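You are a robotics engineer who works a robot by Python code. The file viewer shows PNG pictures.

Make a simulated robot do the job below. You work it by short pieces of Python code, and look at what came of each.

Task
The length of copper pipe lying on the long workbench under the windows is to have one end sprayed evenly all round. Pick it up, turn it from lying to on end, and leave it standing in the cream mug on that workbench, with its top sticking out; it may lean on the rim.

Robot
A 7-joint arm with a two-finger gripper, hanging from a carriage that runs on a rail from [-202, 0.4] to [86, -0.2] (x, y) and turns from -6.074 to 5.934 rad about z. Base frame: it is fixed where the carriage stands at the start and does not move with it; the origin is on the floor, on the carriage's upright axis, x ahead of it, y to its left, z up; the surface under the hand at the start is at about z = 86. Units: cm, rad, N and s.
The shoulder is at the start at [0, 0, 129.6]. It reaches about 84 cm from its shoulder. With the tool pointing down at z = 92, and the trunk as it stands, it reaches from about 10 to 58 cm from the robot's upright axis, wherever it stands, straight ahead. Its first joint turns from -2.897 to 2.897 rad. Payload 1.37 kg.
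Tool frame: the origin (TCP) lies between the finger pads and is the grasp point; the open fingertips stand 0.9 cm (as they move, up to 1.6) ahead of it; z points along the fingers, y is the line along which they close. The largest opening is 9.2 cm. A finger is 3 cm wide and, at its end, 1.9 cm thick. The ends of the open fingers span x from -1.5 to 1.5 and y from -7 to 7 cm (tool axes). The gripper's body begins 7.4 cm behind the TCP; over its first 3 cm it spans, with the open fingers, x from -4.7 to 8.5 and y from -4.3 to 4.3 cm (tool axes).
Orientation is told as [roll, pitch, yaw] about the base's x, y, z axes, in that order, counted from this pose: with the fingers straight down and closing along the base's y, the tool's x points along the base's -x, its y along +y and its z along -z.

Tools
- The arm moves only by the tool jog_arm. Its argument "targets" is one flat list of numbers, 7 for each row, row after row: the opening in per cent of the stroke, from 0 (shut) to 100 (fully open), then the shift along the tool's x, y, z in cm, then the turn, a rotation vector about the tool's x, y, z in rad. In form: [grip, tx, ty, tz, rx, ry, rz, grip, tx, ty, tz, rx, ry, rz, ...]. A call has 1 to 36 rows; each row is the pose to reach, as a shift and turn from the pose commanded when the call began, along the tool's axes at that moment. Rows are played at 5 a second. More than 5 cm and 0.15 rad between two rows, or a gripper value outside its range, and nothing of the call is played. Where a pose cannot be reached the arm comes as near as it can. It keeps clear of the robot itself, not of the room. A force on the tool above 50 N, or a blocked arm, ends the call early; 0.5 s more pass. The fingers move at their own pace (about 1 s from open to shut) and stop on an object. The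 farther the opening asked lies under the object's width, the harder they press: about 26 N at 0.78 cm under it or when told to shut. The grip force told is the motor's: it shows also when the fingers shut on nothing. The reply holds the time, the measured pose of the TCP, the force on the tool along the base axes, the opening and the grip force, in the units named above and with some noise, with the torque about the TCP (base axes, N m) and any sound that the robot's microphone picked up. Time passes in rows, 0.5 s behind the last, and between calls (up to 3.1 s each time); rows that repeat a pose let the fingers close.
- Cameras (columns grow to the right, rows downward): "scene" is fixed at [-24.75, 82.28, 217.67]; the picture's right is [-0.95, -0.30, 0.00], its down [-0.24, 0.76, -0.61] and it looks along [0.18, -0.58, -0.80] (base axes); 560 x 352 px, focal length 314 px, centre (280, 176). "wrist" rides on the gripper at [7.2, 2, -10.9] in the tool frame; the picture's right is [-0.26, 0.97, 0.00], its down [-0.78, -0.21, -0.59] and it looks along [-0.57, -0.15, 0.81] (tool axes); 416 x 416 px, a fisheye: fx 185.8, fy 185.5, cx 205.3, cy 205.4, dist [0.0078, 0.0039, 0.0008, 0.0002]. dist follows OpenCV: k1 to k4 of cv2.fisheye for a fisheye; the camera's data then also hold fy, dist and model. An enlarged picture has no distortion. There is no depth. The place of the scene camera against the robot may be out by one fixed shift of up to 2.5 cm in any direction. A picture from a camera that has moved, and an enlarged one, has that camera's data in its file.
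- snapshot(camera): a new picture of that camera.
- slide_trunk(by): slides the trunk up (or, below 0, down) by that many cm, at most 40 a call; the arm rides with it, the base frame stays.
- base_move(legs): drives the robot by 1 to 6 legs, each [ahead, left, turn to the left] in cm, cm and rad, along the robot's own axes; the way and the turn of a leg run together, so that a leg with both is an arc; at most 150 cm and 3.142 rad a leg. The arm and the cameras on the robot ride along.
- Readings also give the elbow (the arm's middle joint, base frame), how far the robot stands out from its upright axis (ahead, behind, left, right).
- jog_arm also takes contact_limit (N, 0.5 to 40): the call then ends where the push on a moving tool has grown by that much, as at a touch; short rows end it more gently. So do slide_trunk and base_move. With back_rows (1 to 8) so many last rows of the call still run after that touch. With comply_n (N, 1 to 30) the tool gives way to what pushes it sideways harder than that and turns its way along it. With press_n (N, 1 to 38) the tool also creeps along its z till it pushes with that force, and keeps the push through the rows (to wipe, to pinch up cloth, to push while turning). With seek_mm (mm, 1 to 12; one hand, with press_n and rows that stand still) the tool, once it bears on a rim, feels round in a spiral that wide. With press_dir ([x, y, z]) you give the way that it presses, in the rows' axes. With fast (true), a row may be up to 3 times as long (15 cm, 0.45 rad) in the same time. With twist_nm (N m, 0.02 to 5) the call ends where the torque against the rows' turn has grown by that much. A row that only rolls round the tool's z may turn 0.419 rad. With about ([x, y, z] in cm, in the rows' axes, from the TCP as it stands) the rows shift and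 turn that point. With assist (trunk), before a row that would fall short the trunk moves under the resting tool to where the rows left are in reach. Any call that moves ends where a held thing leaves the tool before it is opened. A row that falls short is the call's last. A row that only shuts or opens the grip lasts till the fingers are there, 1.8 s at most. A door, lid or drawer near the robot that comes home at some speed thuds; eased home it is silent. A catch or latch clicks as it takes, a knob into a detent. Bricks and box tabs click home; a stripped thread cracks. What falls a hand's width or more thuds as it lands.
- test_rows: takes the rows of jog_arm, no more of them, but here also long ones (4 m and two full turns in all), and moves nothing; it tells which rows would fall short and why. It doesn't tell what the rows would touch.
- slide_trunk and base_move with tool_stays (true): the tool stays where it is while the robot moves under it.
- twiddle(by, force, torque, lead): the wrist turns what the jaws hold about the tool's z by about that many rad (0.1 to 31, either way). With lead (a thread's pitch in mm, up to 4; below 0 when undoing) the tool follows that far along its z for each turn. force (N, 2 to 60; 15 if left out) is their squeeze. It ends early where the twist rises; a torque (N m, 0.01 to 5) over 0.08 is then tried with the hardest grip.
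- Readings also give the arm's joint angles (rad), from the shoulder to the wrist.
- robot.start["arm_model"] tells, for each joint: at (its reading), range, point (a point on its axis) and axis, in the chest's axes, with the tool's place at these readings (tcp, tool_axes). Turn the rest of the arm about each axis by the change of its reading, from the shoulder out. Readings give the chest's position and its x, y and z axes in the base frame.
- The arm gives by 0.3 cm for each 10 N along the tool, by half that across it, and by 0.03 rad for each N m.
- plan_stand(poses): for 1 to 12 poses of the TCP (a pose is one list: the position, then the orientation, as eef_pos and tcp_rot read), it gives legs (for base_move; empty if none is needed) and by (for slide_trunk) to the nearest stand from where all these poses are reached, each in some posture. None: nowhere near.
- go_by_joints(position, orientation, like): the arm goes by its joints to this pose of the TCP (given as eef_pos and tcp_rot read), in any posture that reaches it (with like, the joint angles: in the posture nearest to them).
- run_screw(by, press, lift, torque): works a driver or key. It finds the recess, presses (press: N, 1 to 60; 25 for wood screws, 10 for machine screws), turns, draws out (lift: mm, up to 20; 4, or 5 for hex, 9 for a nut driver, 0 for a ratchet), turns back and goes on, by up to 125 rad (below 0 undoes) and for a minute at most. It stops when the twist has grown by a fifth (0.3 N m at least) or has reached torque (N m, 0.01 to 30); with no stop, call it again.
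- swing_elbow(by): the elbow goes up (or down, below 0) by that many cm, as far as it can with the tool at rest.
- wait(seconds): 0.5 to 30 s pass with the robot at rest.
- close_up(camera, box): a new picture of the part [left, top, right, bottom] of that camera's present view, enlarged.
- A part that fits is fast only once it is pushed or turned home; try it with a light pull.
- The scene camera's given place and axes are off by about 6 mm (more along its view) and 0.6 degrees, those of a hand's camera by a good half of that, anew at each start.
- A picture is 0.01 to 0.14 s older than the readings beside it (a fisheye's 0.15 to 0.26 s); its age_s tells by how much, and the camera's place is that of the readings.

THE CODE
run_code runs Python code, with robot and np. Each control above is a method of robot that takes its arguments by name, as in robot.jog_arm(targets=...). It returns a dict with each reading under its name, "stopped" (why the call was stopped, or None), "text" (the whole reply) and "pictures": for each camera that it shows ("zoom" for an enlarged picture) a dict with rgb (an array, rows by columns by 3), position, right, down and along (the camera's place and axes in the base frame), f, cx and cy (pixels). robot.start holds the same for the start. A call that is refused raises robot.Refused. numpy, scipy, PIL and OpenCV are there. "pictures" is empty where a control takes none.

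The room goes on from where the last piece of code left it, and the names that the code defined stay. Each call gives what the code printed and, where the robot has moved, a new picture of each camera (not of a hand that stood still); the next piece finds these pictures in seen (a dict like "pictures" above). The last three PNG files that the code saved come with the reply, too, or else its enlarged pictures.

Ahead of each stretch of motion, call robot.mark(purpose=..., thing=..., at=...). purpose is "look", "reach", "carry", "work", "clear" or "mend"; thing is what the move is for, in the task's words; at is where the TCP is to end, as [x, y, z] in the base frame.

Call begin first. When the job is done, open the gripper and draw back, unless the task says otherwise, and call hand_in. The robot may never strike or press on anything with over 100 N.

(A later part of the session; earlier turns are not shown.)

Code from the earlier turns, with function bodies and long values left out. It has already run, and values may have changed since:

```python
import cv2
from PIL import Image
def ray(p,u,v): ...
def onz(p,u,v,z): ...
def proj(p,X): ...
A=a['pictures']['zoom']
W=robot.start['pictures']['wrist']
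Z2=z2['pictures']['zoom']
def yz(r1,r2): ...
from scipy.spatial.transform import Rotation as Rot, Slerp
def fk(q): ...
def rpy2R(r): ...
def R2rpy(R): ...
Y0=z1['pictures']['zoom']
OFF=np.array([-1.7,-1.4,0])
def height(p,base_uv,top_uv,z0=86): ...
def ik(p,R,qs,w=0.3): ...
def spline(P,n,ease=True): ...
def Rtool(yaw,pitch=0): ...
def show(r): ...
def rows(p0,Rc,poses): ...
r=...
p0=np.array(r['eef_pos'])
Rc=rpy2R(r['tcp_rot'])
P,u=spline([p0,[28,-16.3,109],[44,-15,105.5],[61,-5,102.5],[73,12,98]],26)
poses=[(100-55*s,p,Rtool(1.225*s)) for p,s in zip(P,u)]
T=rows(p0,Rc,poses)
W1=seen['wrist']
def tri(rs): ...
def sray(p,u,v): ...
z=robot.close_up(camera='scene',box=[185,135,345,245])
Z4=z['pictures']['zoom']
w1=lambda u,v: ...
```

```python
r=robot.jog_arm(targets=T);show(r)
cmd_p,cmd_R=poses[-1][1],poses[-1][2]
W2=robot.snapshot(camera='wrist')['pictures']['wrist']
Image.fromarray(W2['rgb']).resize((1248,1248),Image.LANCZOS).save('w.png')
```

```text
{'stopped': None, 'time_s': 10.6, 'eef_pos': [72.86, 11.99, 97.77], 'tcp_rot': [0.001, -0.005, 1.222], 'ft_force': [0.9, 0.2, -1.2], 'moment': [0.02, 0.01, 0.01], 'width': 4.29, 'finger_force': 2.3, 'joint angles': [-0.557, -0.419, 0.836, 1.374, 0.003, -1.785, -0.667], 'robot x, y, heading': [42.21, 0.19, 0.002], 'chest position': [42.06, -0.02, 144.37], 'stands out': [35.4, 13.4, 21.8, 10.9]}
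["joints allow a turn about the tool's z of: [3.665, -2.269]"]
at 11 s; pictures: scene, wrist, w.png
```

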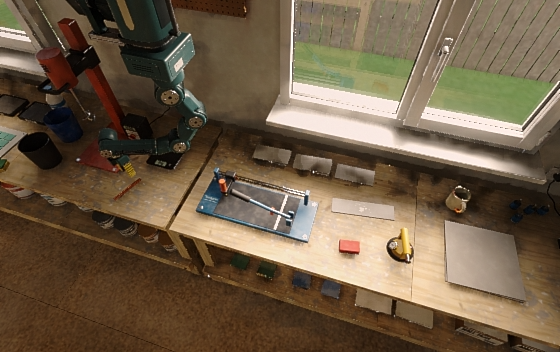

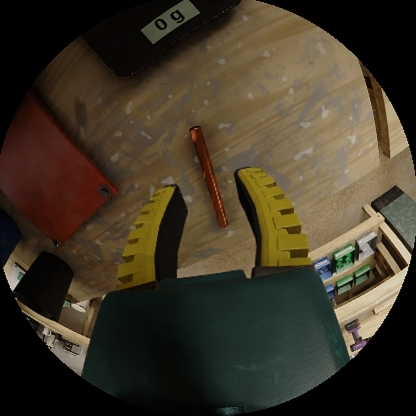

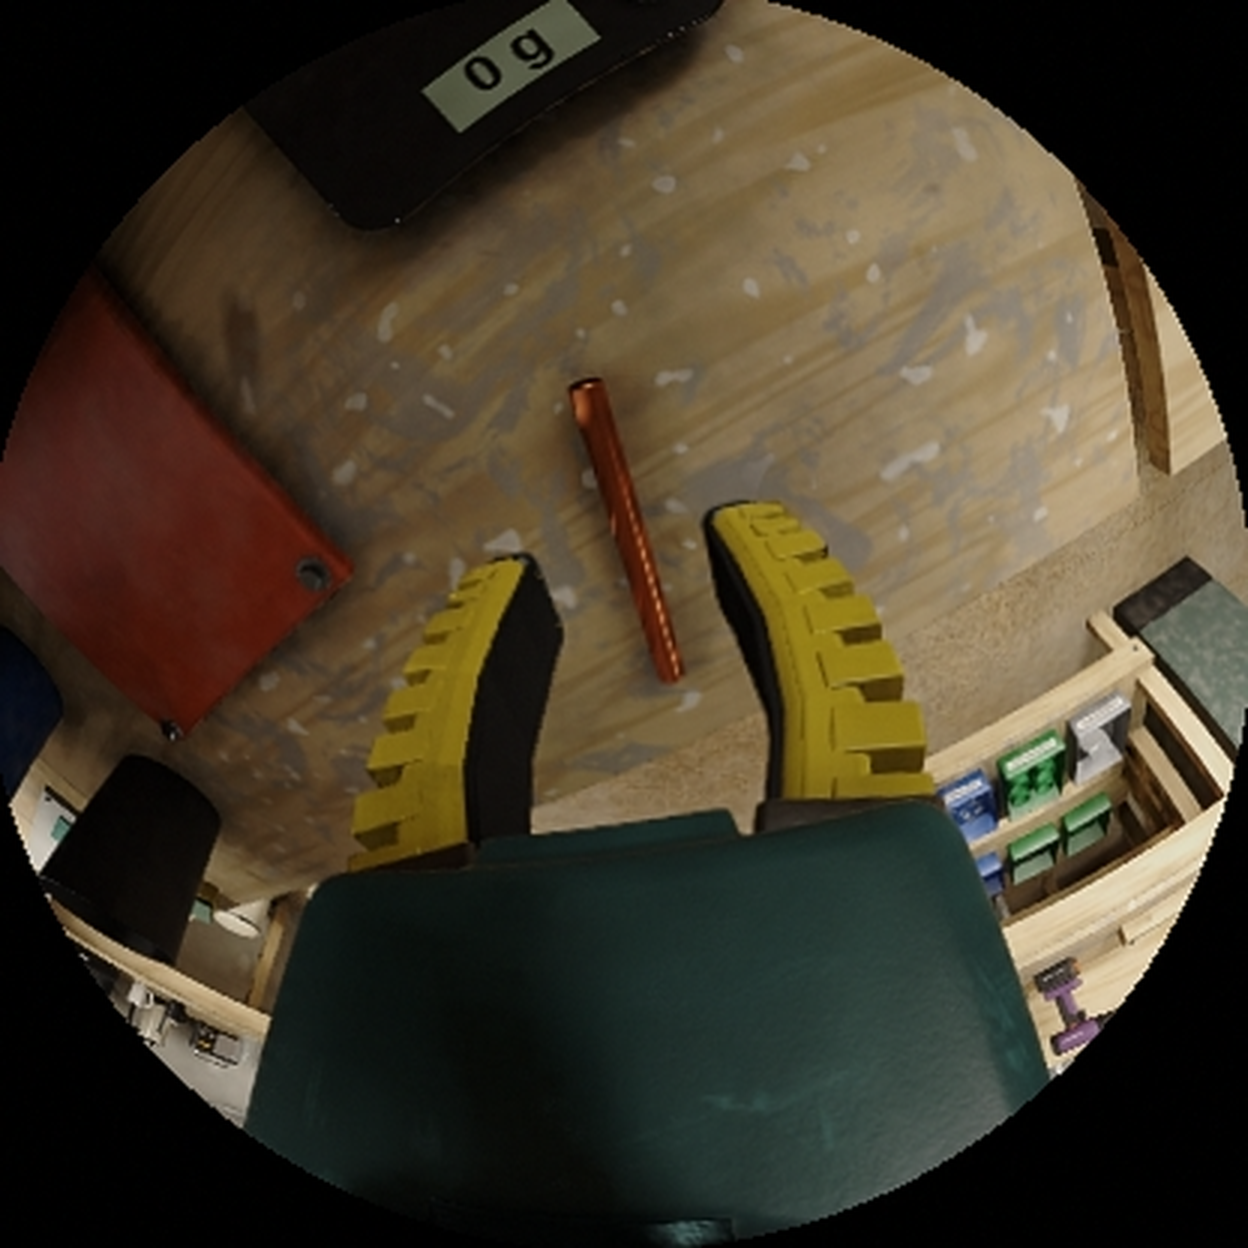

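```python
w2=lambda u,v: ray(W2,u/3-.33,v/3-.33)
for z in (86.2,86.6,87):
    a1=onz(W2,586/3-.33,385/3-.33,z);a2=onz(W2,671/3-.33,678/3-.33,z);d=a2-a1
    print(z,a1,a2,np.linalg.norm(d),np.arctan2(d[1],d[0]),np.linalg.norm(onz(W2,570/3,390/3,z)-onz(W2,603/3,381/3,z)))
print(tri([w2(586,385),sray(A,346,123)]),tri([w2(671,678),sray(A,180,252)]),tri([w2(671,678),w1(995,805)]))
# scale check from flecks
prs=[((1138,497),Y0,(171,207.5)),((910,461),A,(393,269)),((975,337),A,(482,319)),((355,401),A,(305,55)),((503,543),A,(206,134)),((564,597),A,(241,141)),((688,698),A,(155,288)),((1057,416),Y0,(163,94))]
pw=np.array([onz(W2,a_[0]/3-.33,a_[1]/3-.33,86) for a_,_,_ in prs]);ps=np.array([onz(p,*b_,86) for _,p,b_ in prs])
print(np.c_[pw,pw-ps])
zw=robot.close_up(camera='wrist',box=[150,110,280,240])['pictures']['zoom']
zs=robot.close_up(camera='scene',box=[85,145,175,205])['pictures']['zoom']
Image.fromarray(zw['rgb']).resize((1248,1248),Image.LANCZOS).save('w.png')
Image.fromarray(zs['rgb']).resize((1120,704),Image.LANCZOS).save('z.png')
```

```text
86.2 [72.458  9.201 86.2  ] [78.131 24.504 86.2  ] 16.320870331740025 1.2157806146923968 1.383487886145597
86.6 [72.39   9.141 86.6  ] [77.962 24.172 86.6  ] 16.030850423579395 1.2157806146923964 1.3589034723535829
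87 [72.321  9.081 87.   ] [77.793 23.84  87.   ] 15.740830515418748 1.2157806146923966 1.3343190585615679
(array([72.577,  9.302, 86.045]), [0.12, 0.12]) (array([77.943, 24.305, 86.335]), [0.13, 0.13]) (array([77.365, 22.757, 87.903]), [0.26, 0.26])
[[47.583 30.287 86.    -1.01  -1.803  0.   ]
 [61.893 20.026 86.    -1.191 -1.906  0.   ]
 [56.437 16.101 86.     2.253 -7.73   0.   ]
 [80.758  3.37  86.    -0.901 -2.206  0.   ]
 [80.088 12.879 86.    -4.561 -2.262  0.   ]
 [79.651 16.977 86.    -1.87   2.085  0.   ]
 [78.246 26.59  86.    -1.344 -2.372  0.   ]
 [53.01  22.043 86.    -1.147 -1.687  0.   ]]
at 11 s; pictures: w.png, z.png
```

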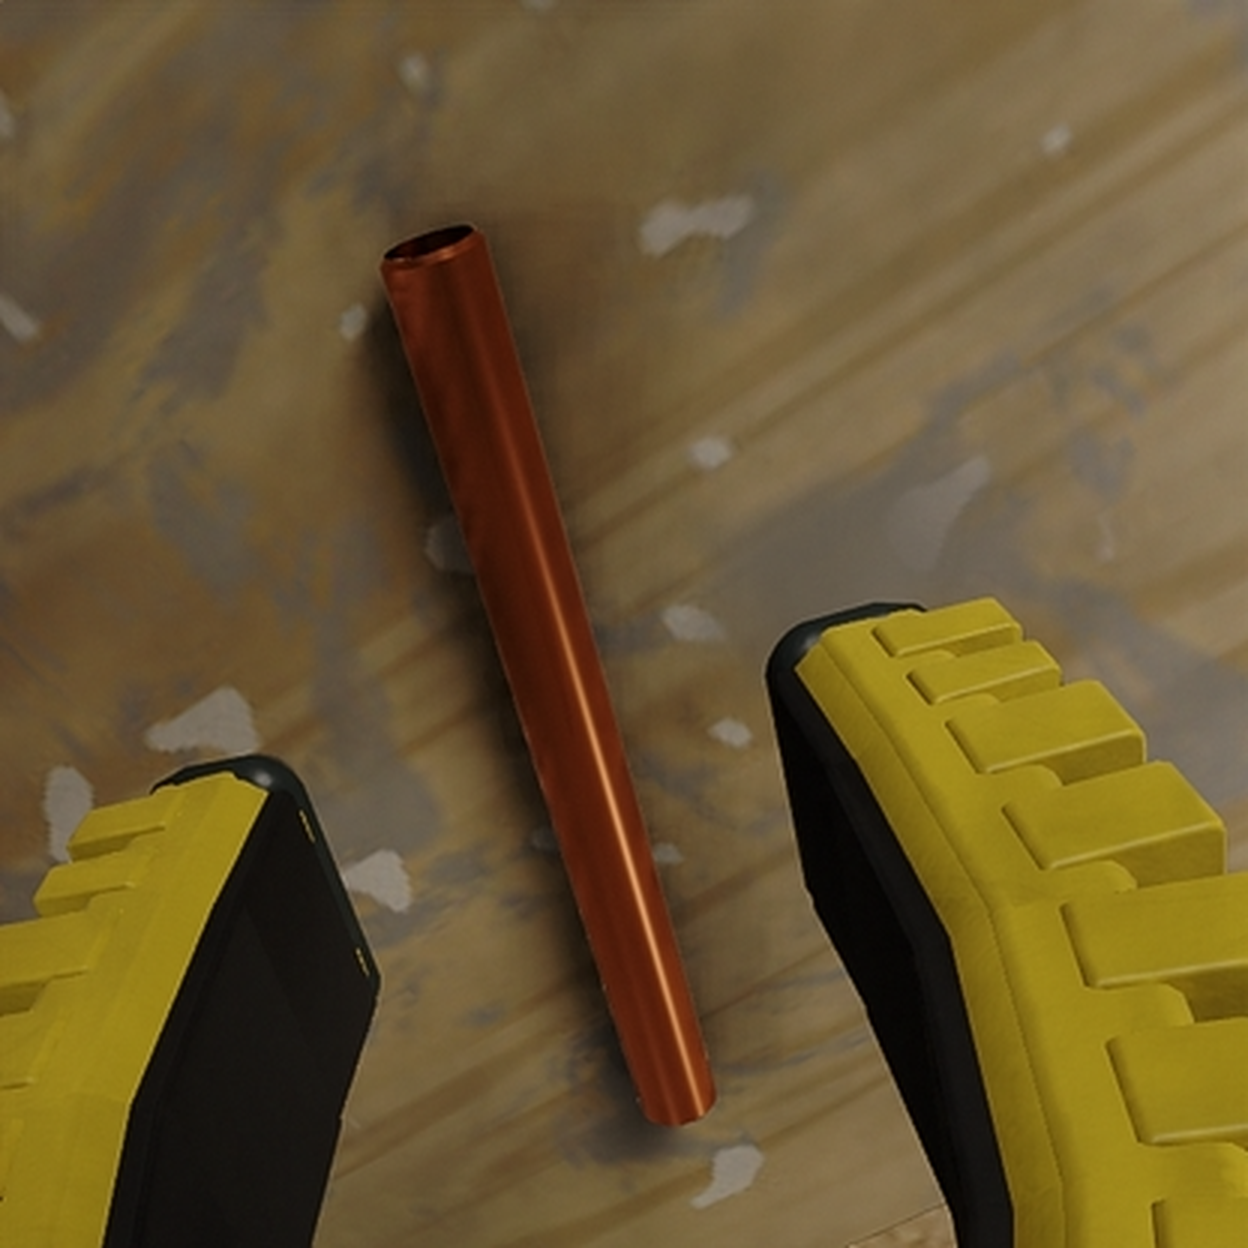

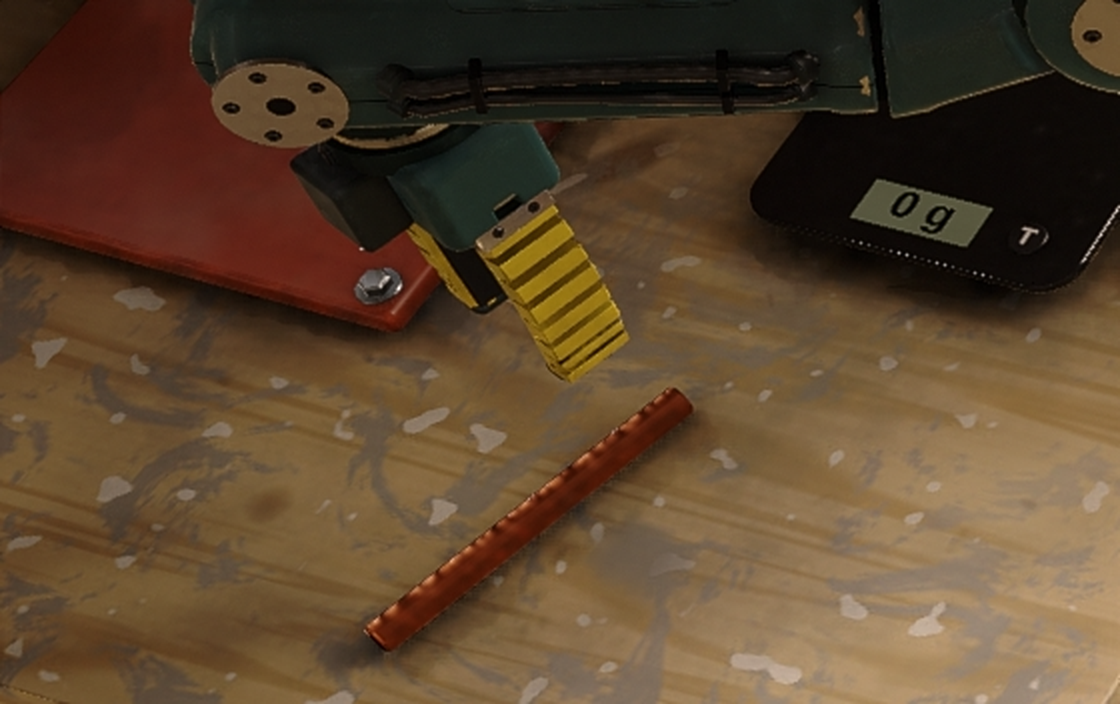

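```python
def toolcam(p,r):
    Rm=rpy2R(r['tcp_rot']);c=dict(p);c['position']=Rm.T@(np.array(p['position'])-np.array(r['eef_pos']))
    for k in('right','down','along'): c[k]=Rm.T@np.array(p[k])
    return c
c=toolcam(zw,r);print(c['position'],zw['rgb'].shape);c['position']=np.array([7.2,2,-10.9])
def onx(p,u,v,x):
    o,d=ray(p,u,v);return o+d*(x-o[0])/d[0]
for n,u,v,x in [('L tip',255,756,1.4),('L tip in',292,780,1.4),('L far',380,985,-1.4),('L yel',266,793,1.5),('L k',208,910,1.5),('L k2',130,1105,1.5),('L k3',103,1240,1.5),('R tip',800,625,1.4),('R in',767,675,1.4),('R far',806,885,-1.4),('R yel',797,668,1.5),('R k',862,772,1.5),('R k2',950,935,1.5),('R k3',1012,1200,1.5)]:
    print(n,onx(c,u/3-.33,v/3-.33,x))
for z in (86.7,):
    pp=[onz(zw,u/3-.33,v/3-.33,z) for u,v in [(380,266),(484,230),(640,1118),(717,1100)]]
    print(pp,np.linalg.norm(pp[0]-pp[1]),np.linalg.norm(pp[2]-pp[3]))
    a1=(pp[0]+pp[1])/2;a2=(pp[2]+pp[3])/2;d=a2-a1;print(a1,a2,np.linalg.norm(d),np.arctan2(d[1],d[0]))
```

```text
[  7.2     1.906 -10.974] (416, 416, 3)
L tip [ 1.4   -1.991  0.82 ]
L tip in [ 1.4   -1.575  0.226]
L far [-1.4   -1.802  1.   ]
L yel [ 1.5   -1.723 -0.079]
L k [ 1.5   -1.953 -1.637]
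L k2 [ 1.5   -2.114 -3.694]
L k3 [ 1.5   -2.024 -4.845]
R tip [1.4   2.746 0.759]
R in [1.4   2.384 0.055]
R far [-1.4    2.394  1.103]
R yel [ 1.5    2.609 -0.138]
R k [ 1.5    2.811 -1.804]
R k2 [ 1.5    2.976 -3.729]
R k3 [ 1.5    2.812 -5.774]
[array([73.072,  8.906, 86.7  ]), array([71.672,  9.349, 86.7  ]), array([78.642, 24.   , 86.7  ]), array([77.185, 24.46 , 86.7  ])] 1.4690655053079267 1.5281444809157245
[72.372  9.128 86.7  ] [77.913 24.23  86.7  ] 16.086843895677475 1.219142865445336
at 11 s; pictures: none, as the robot has not moved
```

```python
for n,u,v,x in [('R rib1 outer',990,598,1.4),('R rib1 outer back',1020,627,1.4),('R rib1 in',873,627,1.4),('R yel tip',828,628,1.5),('R cap outer',915,605,1.4),('R cap',850,606,1.4),('L rib1 outer',92,812,1.4),('L cap outer',155,785,1.4),('L cap',210,760,1.4),('L yel tip',232,773,1.5)]:
    print(n,onx(c,u/3-.33,v/3-.33,x))
zl=robot.close_up(camera='wrist',box=[135,170,205,240])['pictures']['zoom']
zs2=robot.close_up(camera='scene',box=[112,154,146,180])['pictures']['zoom']
Image.fromarray(np.clip(255*(zl['rgb']/255.)**.6,0,255).astype('uint8')).resize((1040,1040),Image.LANCZOS).save('w.png')
Image.fromarray(np.clip(255*(zs2['rgb']/255.)**.6,0,255).astype('uint8')).resize((1120,704),Image.LANCZOS).save('z.png')
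```

```text
R rib1 outer [1.4   4.193 0.425]
R rib1 outer back [ 1.4    4.277 -0.15 ]
R rib1 in [1.4   3.278 0.418]
R yel tip [1.5   2.931 0.39 ]
R cap outer [1.4   3.648 0.616]
R cap [1.4   3.174 0.876]
L rib1 outer [ 1.4   -3.448  0.525]
L cap outer [ 1.4   -2.906  0.738]
L cap [ 1.4   -2.431  0.954]
L yel tip [ 1.5   -2.098  0.412]
at 11 s; pictures: w.png, z.png
```

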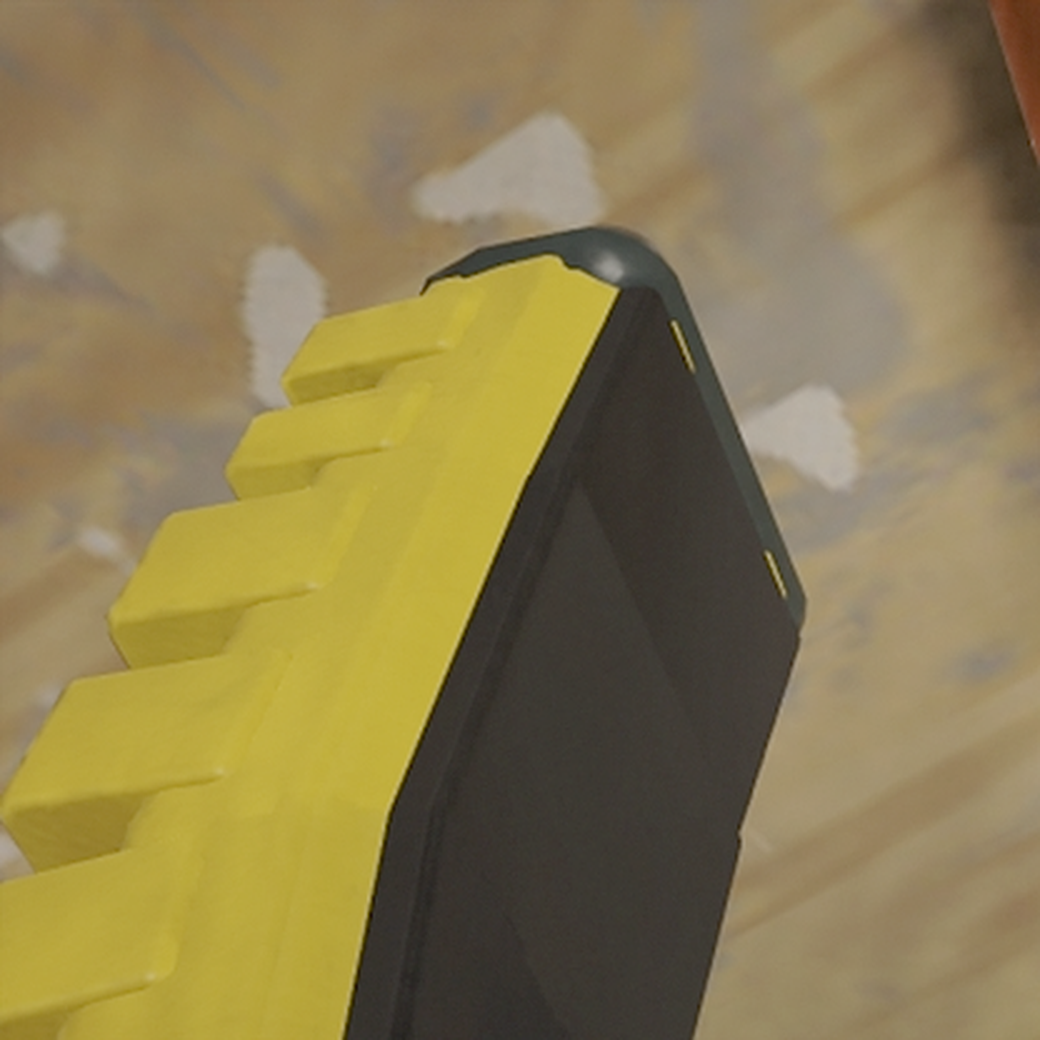

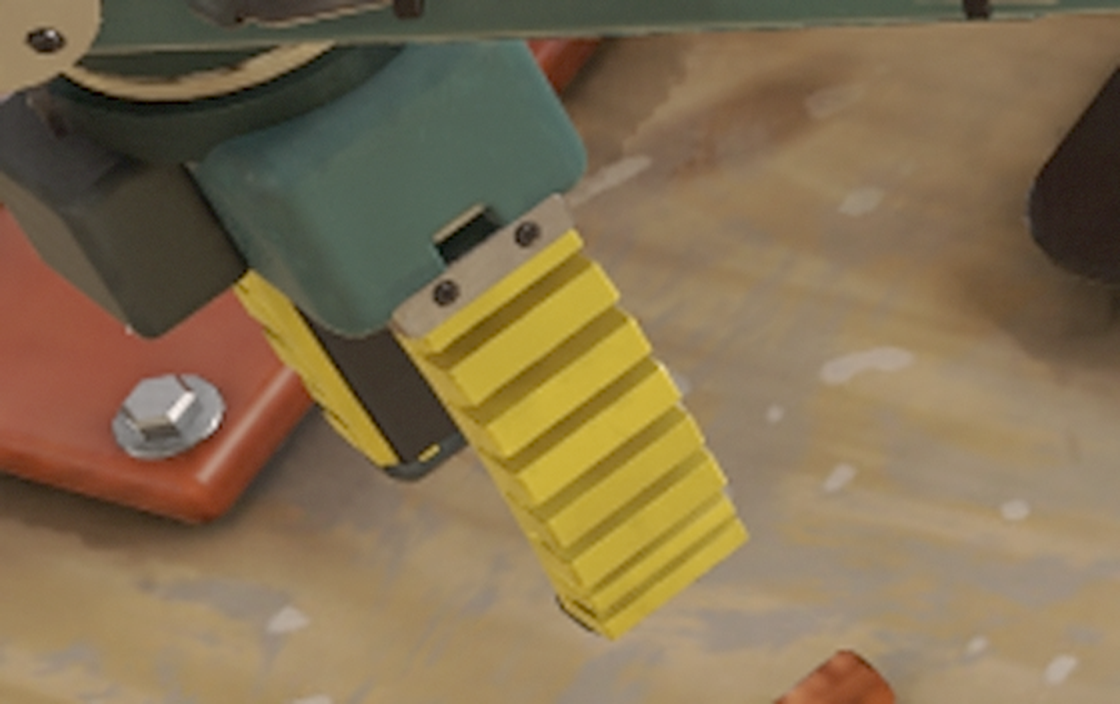

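```python
p0=np.array(r['eef_pos']);Rc=rpy2R(r['tcp_rot'])
G=np.array([73.55,11.57,89.0]);Rg=Rtool(1.219)
P,u=spline([p0,G],6)
sl=Slerp([0,1],Rot.from_matrix([Rc,Rg]))
poses=[(45-9*s,p,sl(min(s,1)).as_matrix()) for p,s in zip(P,u)]
r=robot.jog_arm(targets=rows(p0,Rc,poses));show(r)
W3=robot.snapshot(camera='wrist')['pictures']['wrist']
zw3=robot.close_up(camera='wrist',box=[140,110,290,260])['pictures']['zoom']
Image.fromarray(zw3['rgb']).resize((1248,1248),Image.LANCZOS).save('w.png')
```

```text
{'stopped': None, 'time_s': 12.2, 'eef_pos': [73.56, 11.51, 89.25], 'tcp_rot': [0.002, 0.009, 1.221], 'ft_force': [0.2, 0.1, -0.3], 'moment': [0.0, 0.02, 0.03], 'width': 3.47, 'finger_force': 2.8, 'joint angles': [-0.539, -0.304, 0.665, 1.169, -0.003, -1.538, -0.684], 'robot x, y, heading': [42.21, 0.18, 0.002], 'chest position': [42.06, -0.01, 144.37], 'stands out': [36.1, 11.9, 21.4, 9.8]}
["joints allow a turn about the tool's z of: [3.665, -2.269]"]
at 12 s; pictures: scene, wrist, w.png
```

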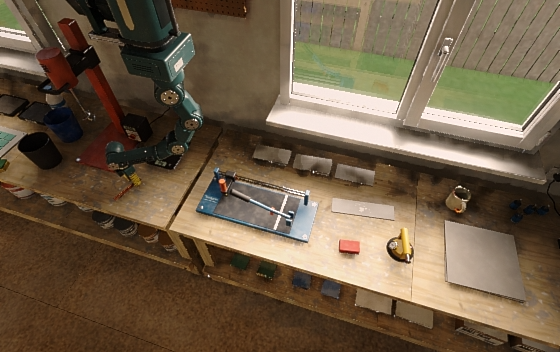

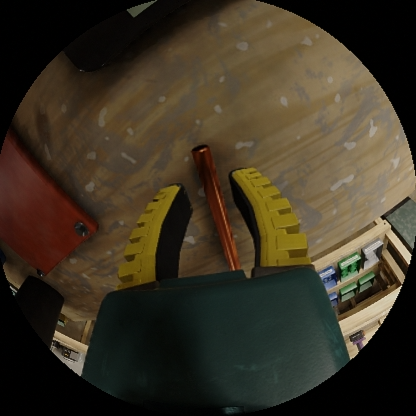

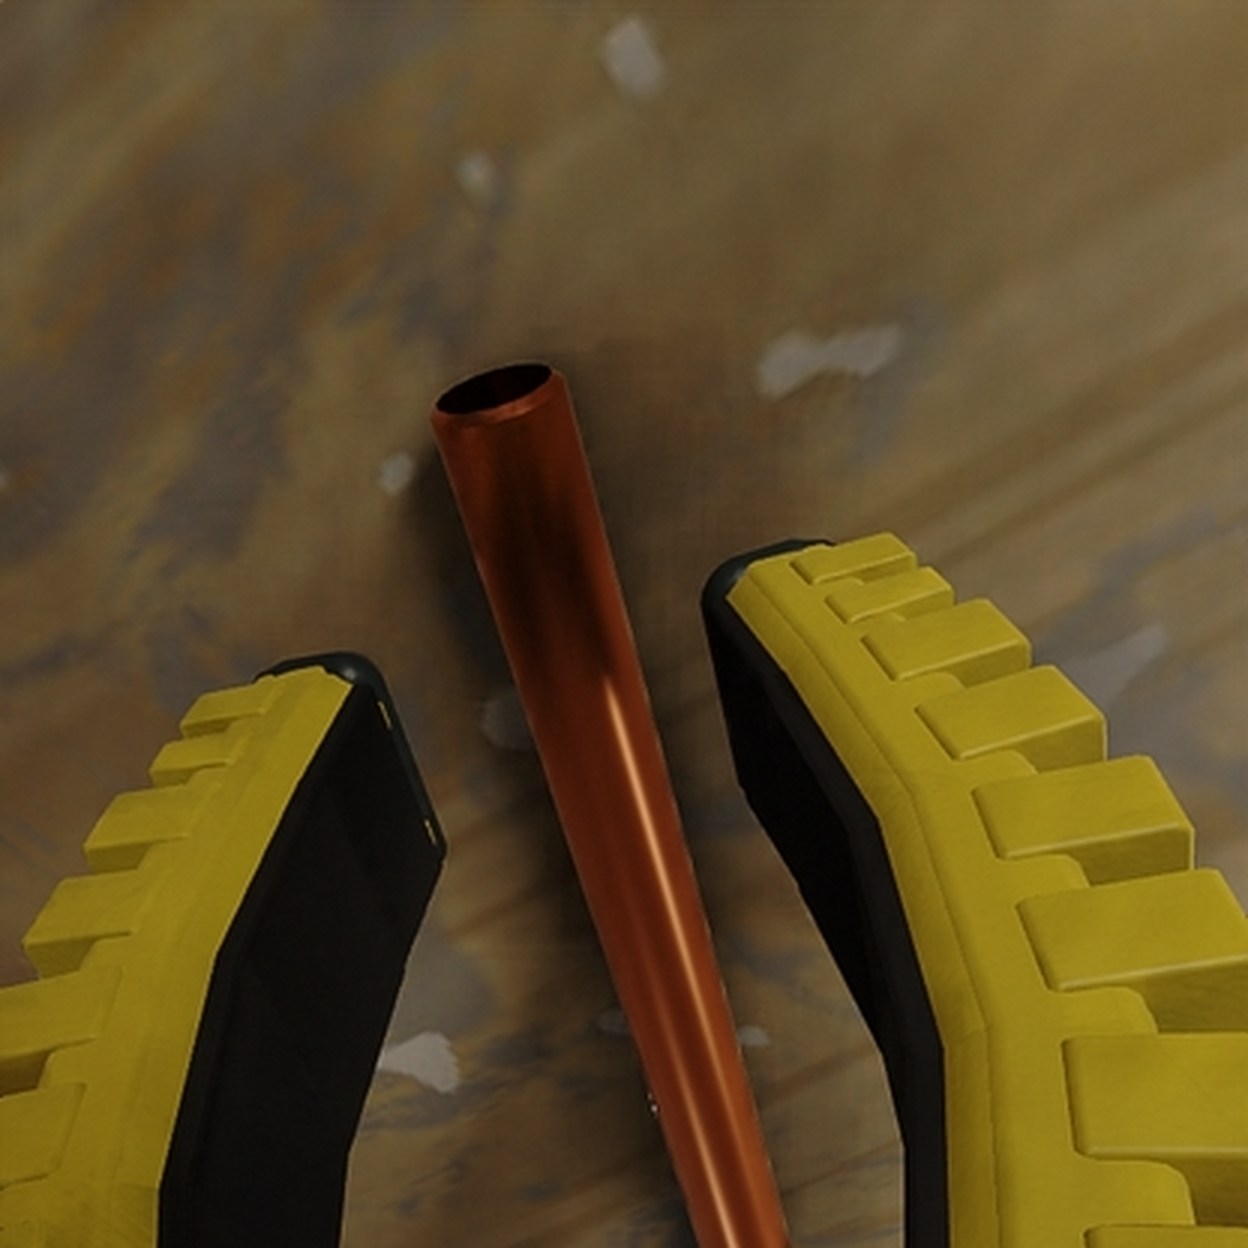

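```python
f3=lambda p,u,v: ray(p,u/3-.33,v/3-.33)
for a_,b_ in [((413,70),(477,172)),((353,321),(395,473)),((657,235),(783,370)),((738,212),(880,345)),((432,247),(497,393)),((385,878),(430,1062))]:
    print(tri([f3(zw,*a_),f3(zw3,*b_)]))
c=toolcam(zw3,r);print(c['position'])
zt=r['eef_pos'][2]-86.75
for u,v in [(430,418),(566,374),(692,1240),(786,1240)]: print(onz(c,u/3-.33,v/3-.33,zt))
for u,v,x in [(352,684,1.5),(729,598,1.5),(446,855,-1.4),(738,780,-1.4)]: print(onx(c,u/3-.33,v/3-.33,x))
```

```text
(array([72.021,  7.762, 80.528]), [0.03, 0.03])
(array([74.626,  9.738, 83.409]), [0.04, 0.04])
(array([69.901, 11.319, 83.92 ]), [0.1, 0.1])
(array([68.775, 11.749, 83.883]), [0.08, 0.08])
(array([72.882,  9.575, 83.654]), [0.0, 0.0])
(array([80.164, 17.728, 84.672]), [0.02, 0.02])
[  7.21    1.834 -10.872]
[ 2.915 -0.422  2.5  ]
[2.987 1.039 2.5  ]
[-11.266  -0.464   2.5  ]
[-11.669   1.023   2.5  ]
[ 1.5   -1.479 -0.073]
[ 1.5    2.114 -0.153]
[-1.4   -1.511  0.901]
[-1.4    1.85   1.119]
at 12 s; pictures: none, as the robot has not moved
```

```python
p0=np.array(r['eef_pos']);Rc=rpy2R(r['tcp_rot'])
poses=[(28,p0+[0,0,-d],Rg) for d in (0.5,1.0,1.35,1.6,1.8,2.0,2.2,2.4,2.6)]
r=robot.jog_arm(targets=rows(p0,Rc,poses),contact_limit=3);show(r)
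zw4=robot.close_up(camera='wrist',box=[140,110,290,260])['pictures']['zoom']
zs2=robot.close_up(camera='scene',box=[108,165,158,205])['pictures']['zoom']
def sv(p,n,k=3,g=0.7):
    im=p['rgb'];Image.fromarray(np.clip(255*(im/255.)**g,0,255).astype('uint8')).resize((im.shape[1]*k,im.shape[0]*k),Image.LANCZOS).save(n)
sv(zw4,'w.png');sv(zs2,'z.png',2)
```

```text
{'stopped': "stopped in row 6: the force on the tool changed by as much as was asked; the commanded pose now lies on the row's line, as far along as the tool got", 'time_s': 13.9, 'eef_pos': [73.75, 11.59, 87.46], 'tcp_rot': [0.001, -0.003, 1.223], 'ft_force': [0.6, 1.0, 0.2], 'moment': [-0.03, 0.04, -0.02], 'width': 2.74, 'finger_force': 2.3, 'joint angles': [-0.532, -0.281, 0.63, 1.133, 0.002, -1.478, -0.693], 'robot x, y, heading': [42.21, 0.18, 0.002], 'chest position': [42.06, -0.02, 144.37], 'stands out': [36.2, 11.6, 21.2, 9.6]}
["joints allow a turn about the tool's z of: [3.665, -2.269]", "stopped in row 6: the force on the tool changed by as much as was asked; the commanded pose now lies on the row's line, as far along as the tool got"]
at 14 s; pictures: scene, wrist, w.png, z.png
```

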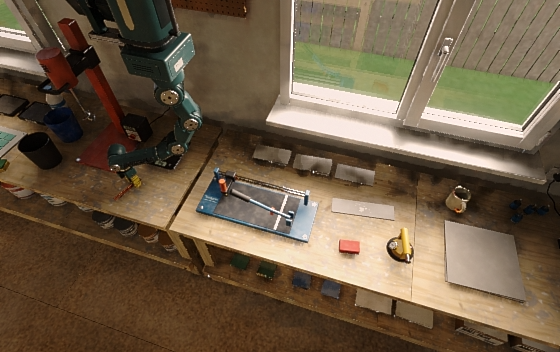

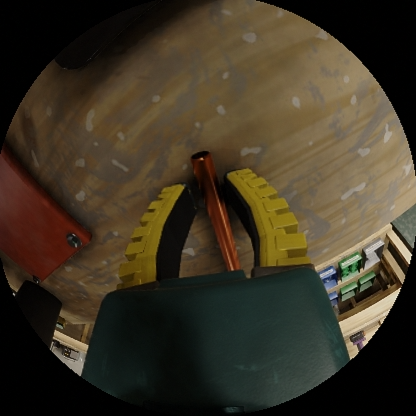

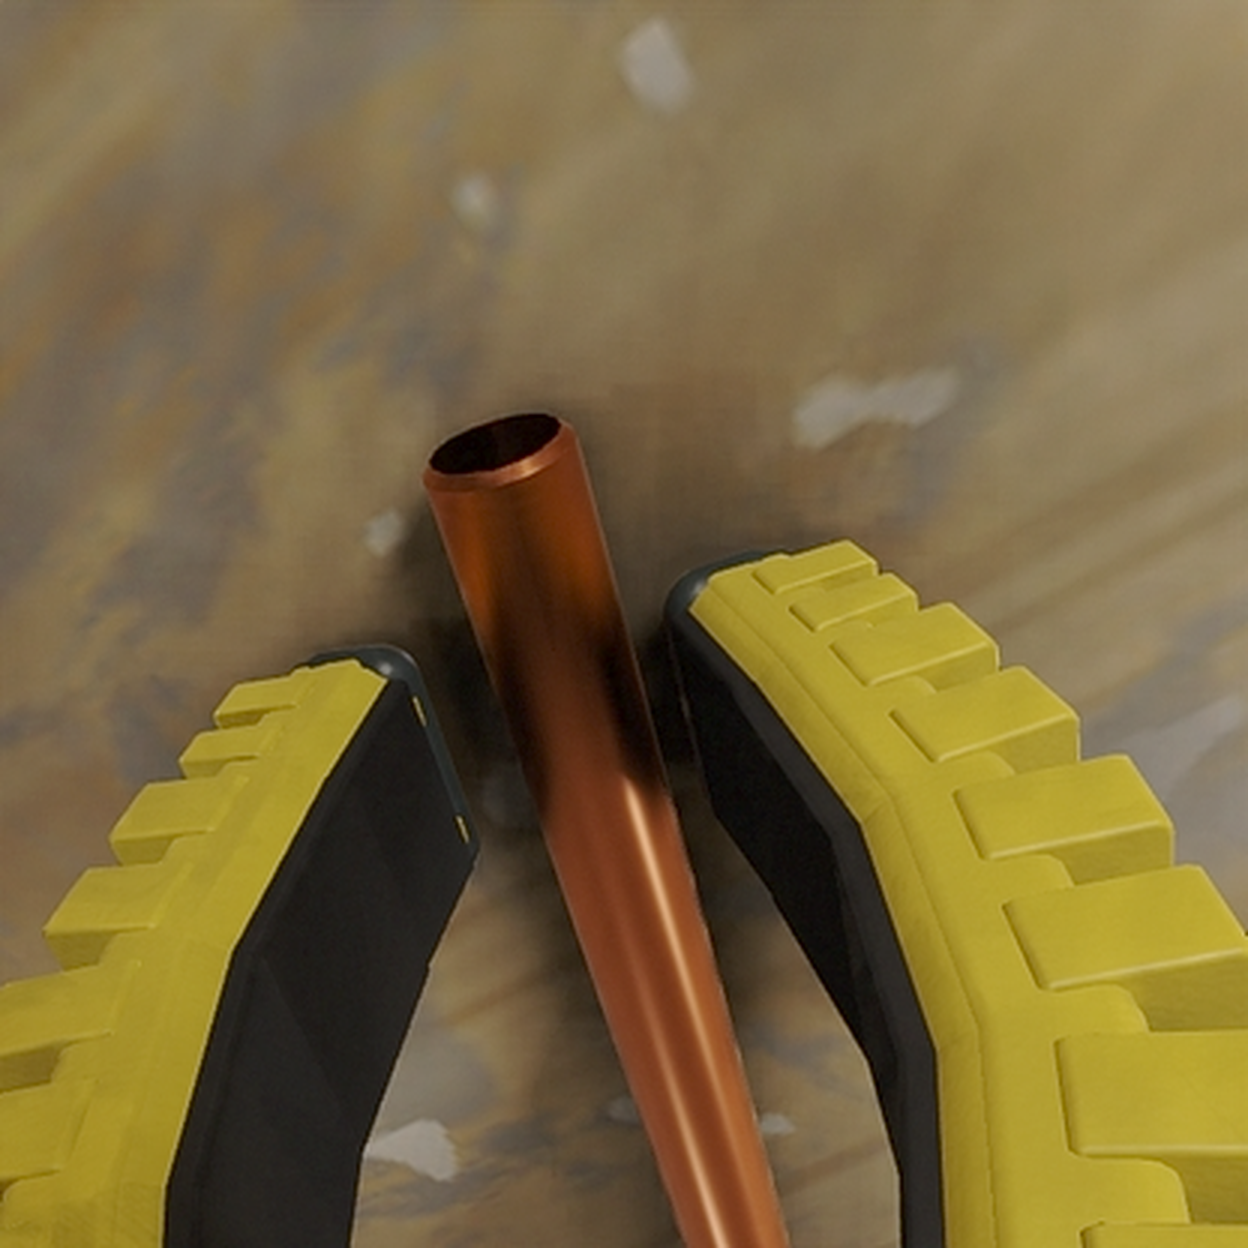

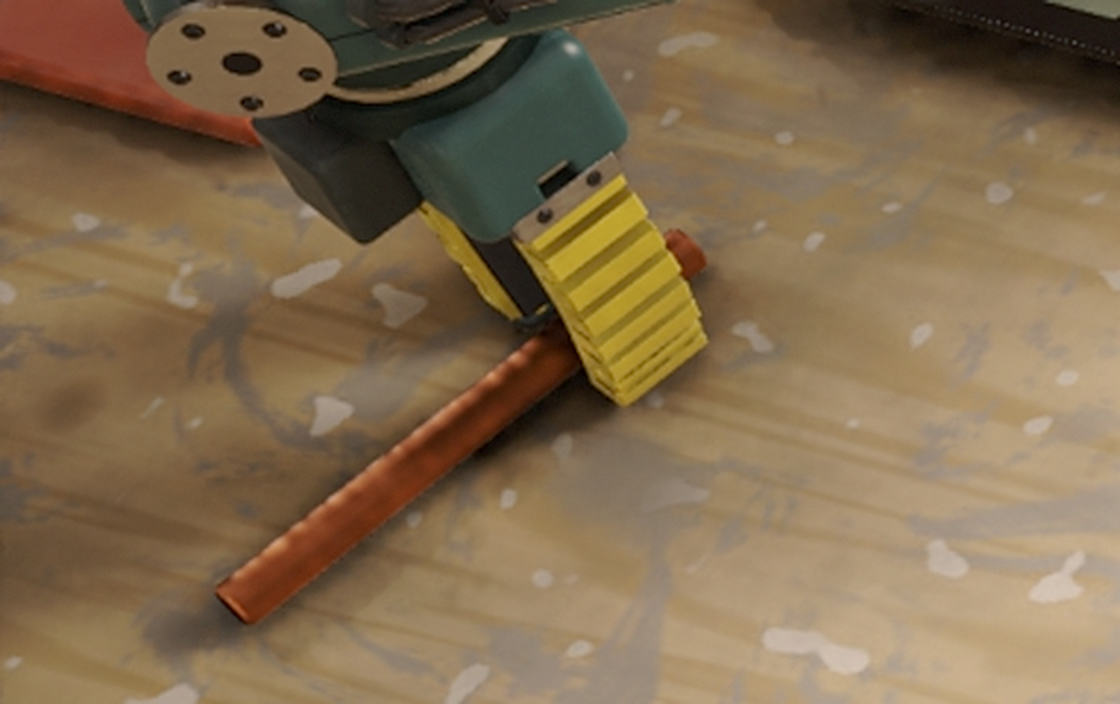

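```python
r=robot.jog_arm(targets=[20,0,0.1,0.18,0,0,0, 0,0,0.1,0.18,0,0,0, 0,0,0.1,0.18,0,0,0]);show(r)
zw4=robot.close_up(camera='wrist',box=[140,110,290,260])['pictures']['zoom']
zs2=robot.close_up(camera='scene',box=[108,165,158,205])['pictures']['zoom']
sv(zw4,'w.png');sv(zs2,'z.png',2)
```

```text
{'stopped': 'stopped in row 2: the held thing left the tool; the commanded pose is now the measured one', 'time_s': 15.2, 'eef_pos': [73.65, 11.64, 87.56], 'tcp_rot': [-0.001, -0.005, 1.223], 'ft_force': [0.6, 0.6, 1.4], 'moment': [0.01, -0.04, 0.02], 'width': 0.47, 'finger_force': 28.1, 'joint angles': [-0.532, -0.288, 0.634, 1.14, 0.002, -1.48, -0.691], 'robot x, y, heading': [42.21, 0.18, 0.002], 'chest position': [42.06, -0.01, 144.37], 'stands out': [36.1, 11.6, 21.2, 9.6]}
["joints allow a turn about the tool's z of: [3.665, -2.269]", 'stopped in row 2: the held thing left the tool; the commanded pose is now the measured one']
at 15 s; pictures: scene, wrist, w.png, z.png
```

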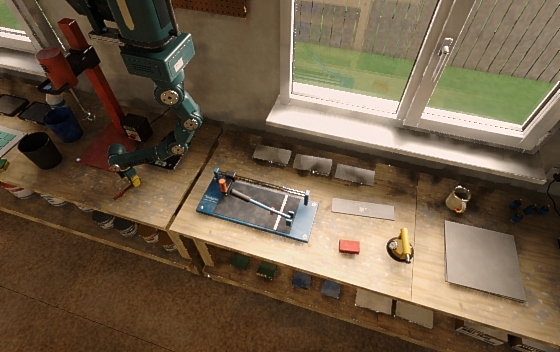

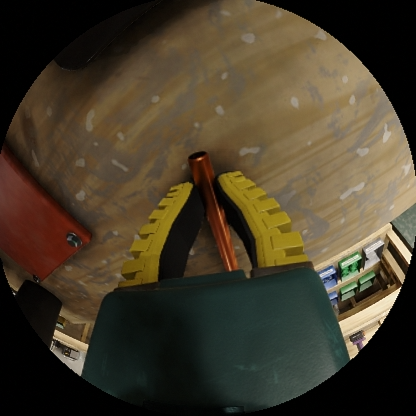

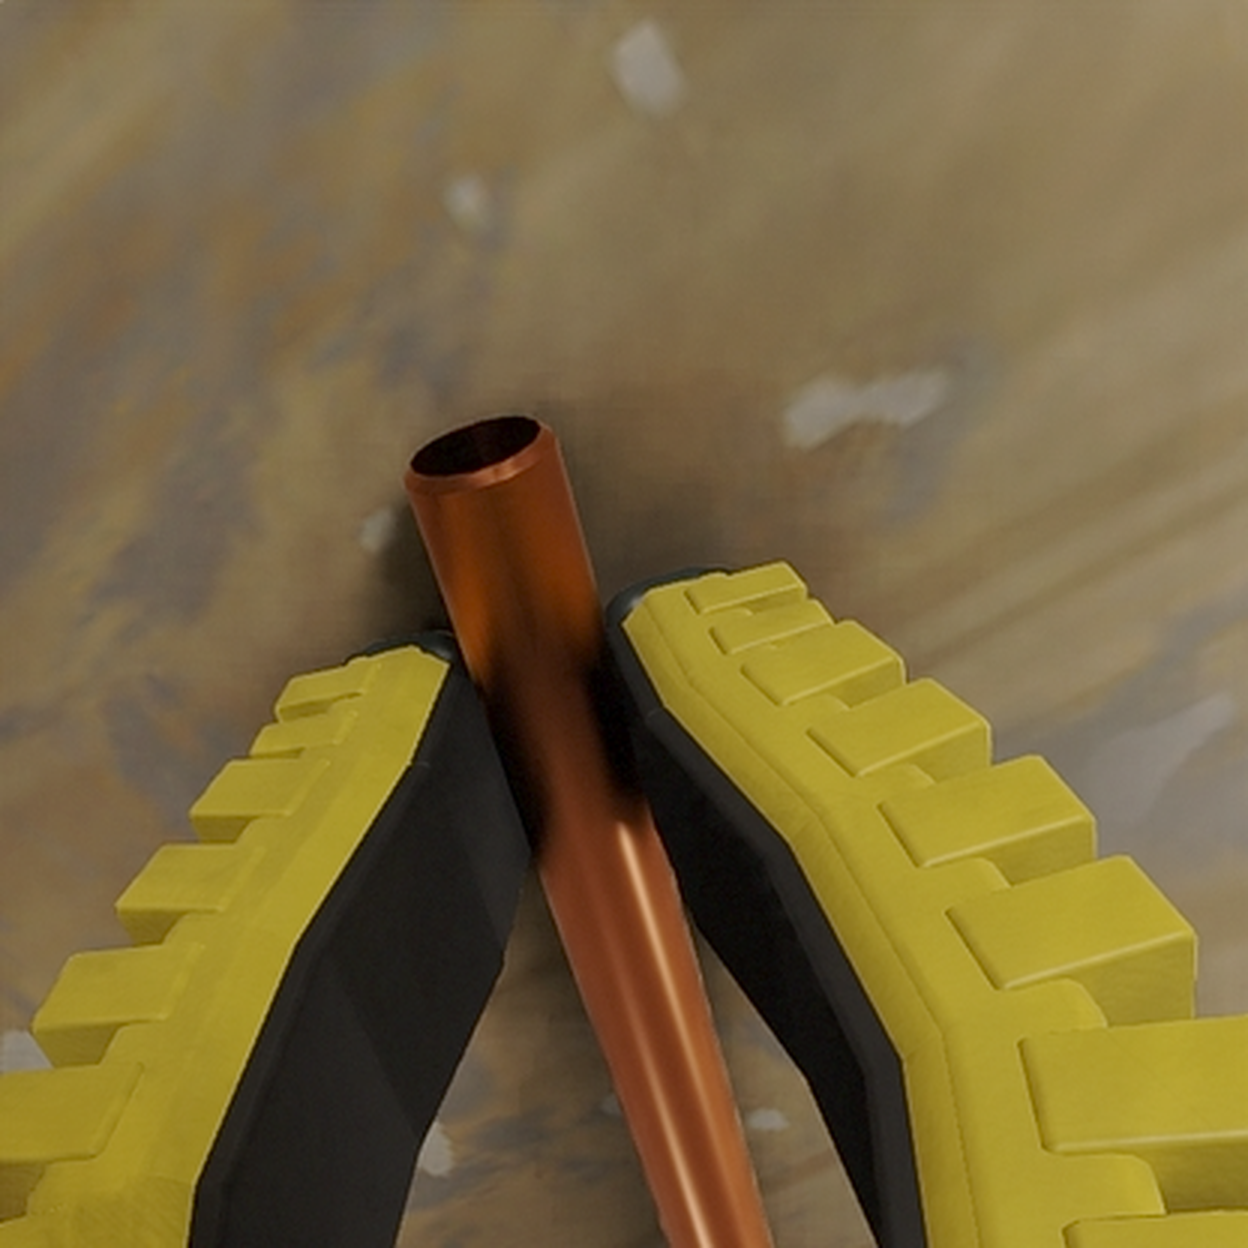

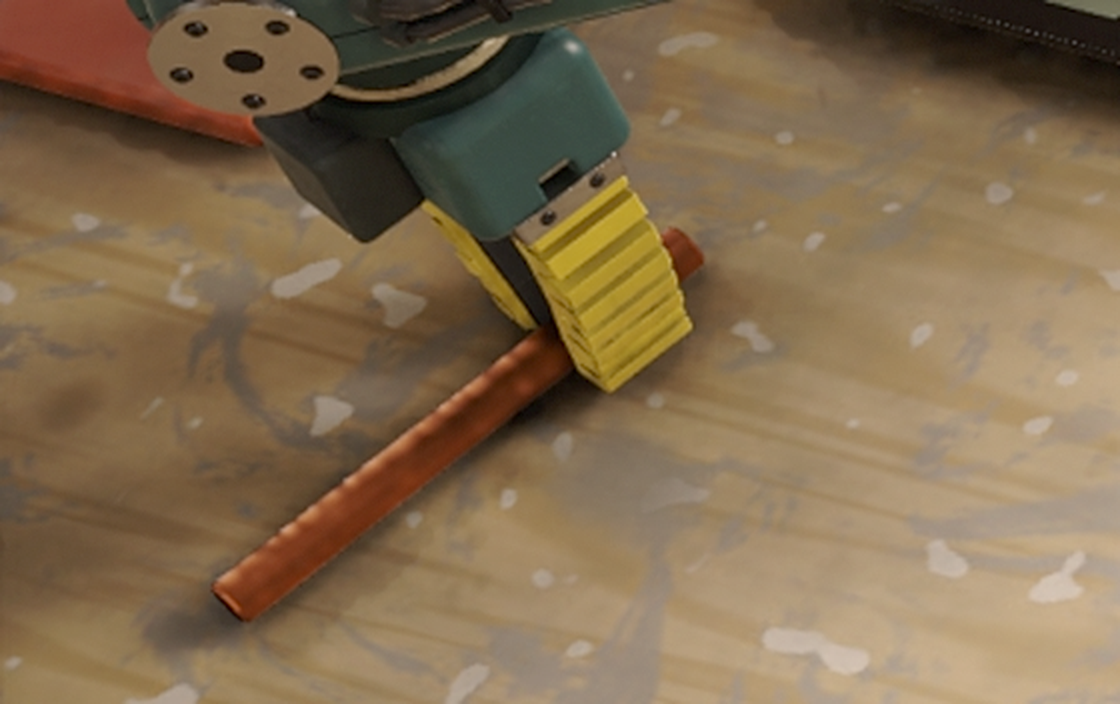

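```python
c=toolcam(zw4,r);c['position']=np.array([7.2,2,-10.9])
for u,v in [(448,663),(622,625),(410,763),(662,707)]: print(onx(c,u/3-.33,v/3-.33,1.5))
WG=seen['wrist'];cw=toolcam(WG,r);cw['position']=np.array([7.2,1.7,-10.9])
MUG=np.array([-83,-24,95.5])
q=np.array(r['joint angles']);qg=q.copy()
ims=[]
for rx,y,z,yaw,pit in [(20,-13,112,120,55),(22,-12,112,120,50),(24,-12,112,115,55),(22,-11,113,125,60)]:
    sh=np.array([42.06,0,144.37]);p0=np.array(r['eef_pos'])
    P,u=spline([p0,p0+[-.3,-.5,7],[70,1,106],[42+rx,y,z]],16);q=qg.copy();em=0
    for p,s in zip(P,u):
        k=max(0,(s-.12)/.88)
        Rk=Rtool(1.223+k*(np.radians(yaw)-1.223),k**1.3*np.radians(pit))
        q,e=ik(p-sh,Rk,q);em=max(em,e)
    print(rx,y,z,yaw,pit,round(em,2),q,fk(q)[2][[2,3,5]].round()+[0,0,144])
    sh=np.array([-107.5,0,144.37]);tp=np.array([sh[0]+rx,y,z])
    im=WG['rgb'].copy()
    for zz in(0,-9.5):
        for t in np.linspace(0,6.28,40):
            uv=proj(cw,Rk.T@(MUG+[4*np.cos(t),4*np.sin(t),zz]-tp));cv2.circle(im,tuple(int(a) for a in uv),1,(255,255,255),-1)
    ims.append(im)
    for p,pi in [([-84,-19,113],75),([-83.5,-22.5,111],90),([-83,-24,105],85),([-81.5,-26.5,99.5],73),([-88,-15,104],73)]:
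        q,e=ik(np.array(p)-sh,Rtool(np.radians(yaw),np.radians(pi)),q);print('    ',p,q,round(e,2))
Image.fromarray(np.vstack([np.hstack(ims[:2]),np.hstack(ims[2:])])).save('w.png')
```

```text
[ 1.5   -0.386 -0.133]
[ 1.5    1.272 -0.205]
[ 1.5   -0.633 -1.704]
[ 1.5    1.521 -1.73 ]
20 -13 112 120 55 0.0 [-0.57  -1.152  0.663  2.085 -0.96  -1.624 -1.564] [[-12.  -8. 138.]
 [-16. -10. 122.]
 [ 11.   3. 124.]]
     [-84, -19, 113] [-0.082 -0.978  0.53   1.893 -1.34  -1.113 -1.557] 0.01
     [-83.5, -22.5, 111] [ 0.416 -0.775  0.274  1.764 -1.963 -0.694 -1.077] 0.03
     [-83, -24, 105] [ 0.544 -0.668  0.197  1.641 -2.066 -0.578 -0.949] 0.01
     [-81.5, -26.5, 99.5] [ 0.537 -0.609  0.3    1.459 -1.728 -0.493 -1.231] 0.01
     [-88, -15, 104] [-0.55  -0.937  0.354  1.738 -1.288 -1.475 -1.164] 0.03
22 -12 112 120 50 0.0 [-0.493 -1.152  0.838  1.992 -0.873 -1.616 -1.672] [[-13.  -7. 138.]
 [-14.  -7. 122.]
 [ 13.   3. 126.]]
     [-84, -19, 113] [-0.077 -1.039  0.625  1.834 -1.352 -1.103 -1.533] 0.01
     [-83.5, -22.5, 111] [ 0.423 -0.816  0.348  1.721 -1.979 -0.692 -1.058] 0.03
     [-83, -24, 105] [ 0.55  -0.704  0.266  1.601 -2.082 -0.577 -0.933] 0.01
     [-81.5, -26.5, 99.5] [ 0.546 -0.649  0.38   1.409 -1.755 -0.486 -1.204] 0.01
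     [-88, -15, 104] [-0.549 -0.987  0.443  1.683 -1.29  -1.47  -1.149] 0.03
24 -12 112 115 55 0.0 [-0.481 -1.144  1.026  1.735 -0.961 -1.633 -1.583] [[-13.  -7. 138.]
 [-11.  -6. 122.]
 [ 16.   5. 124.]]
     [-84, -19, 113] [-0.127 -1.118  0.851  1.659 -1.354 -1.229 -1.471] 0.01
     [-83.5, -22.5, 111] [ 0.27  -0.916  0.625  1.508 -1.857 -0.916 -1.12 ] 0.01
     [-83, -24, 105] [ 0.375 -0.803  0.549  1.377 -1.9   -0.811 -1.028] 0.0
     [-81.5, -26.5, 99.5] [ 0.433 -0.723  0.6    1.231 -1.675 -0.669 -1.196] 0.0
     [-88, -15, 104] [-0.558 -1.05   0.665  1.519 -1.252 -1.552 -1.118] 0.02
22 -11 113 125 60 0.0 [-0.675 -1.152  0.717  2.007 -1.046 -1.627 -1.539] [[-11.  -9. 138.]
 [-14. -11. 122.]
 [ 11.   5. 124.]]
     [-84, -19, 113] [ 0.009 -1.037  0.526  1.919 -1.364 -0.933 -1.561] 0.01
     [-83.5, -22.5, 111] [ 0.715 -0.709  0.044  1.968 -2.375 -0.362 -0.733] 0.16
     [-83, -24, 105] [ 0.905 -0.609 -0.04   1.93  -2.862 -0.21  -0.269] 0.1
     [-81.5, -26.5, 99.5] [ 0.95  -0.723  0.41   1.569 -2.862 -0.02  -0.276] 0.14
     [-88, -15, 104] [ 0.891 -1.152  0.356  1.924 -2.862 -0.153 -0.256] 1.14
at 15 s; pictures: w.png
```

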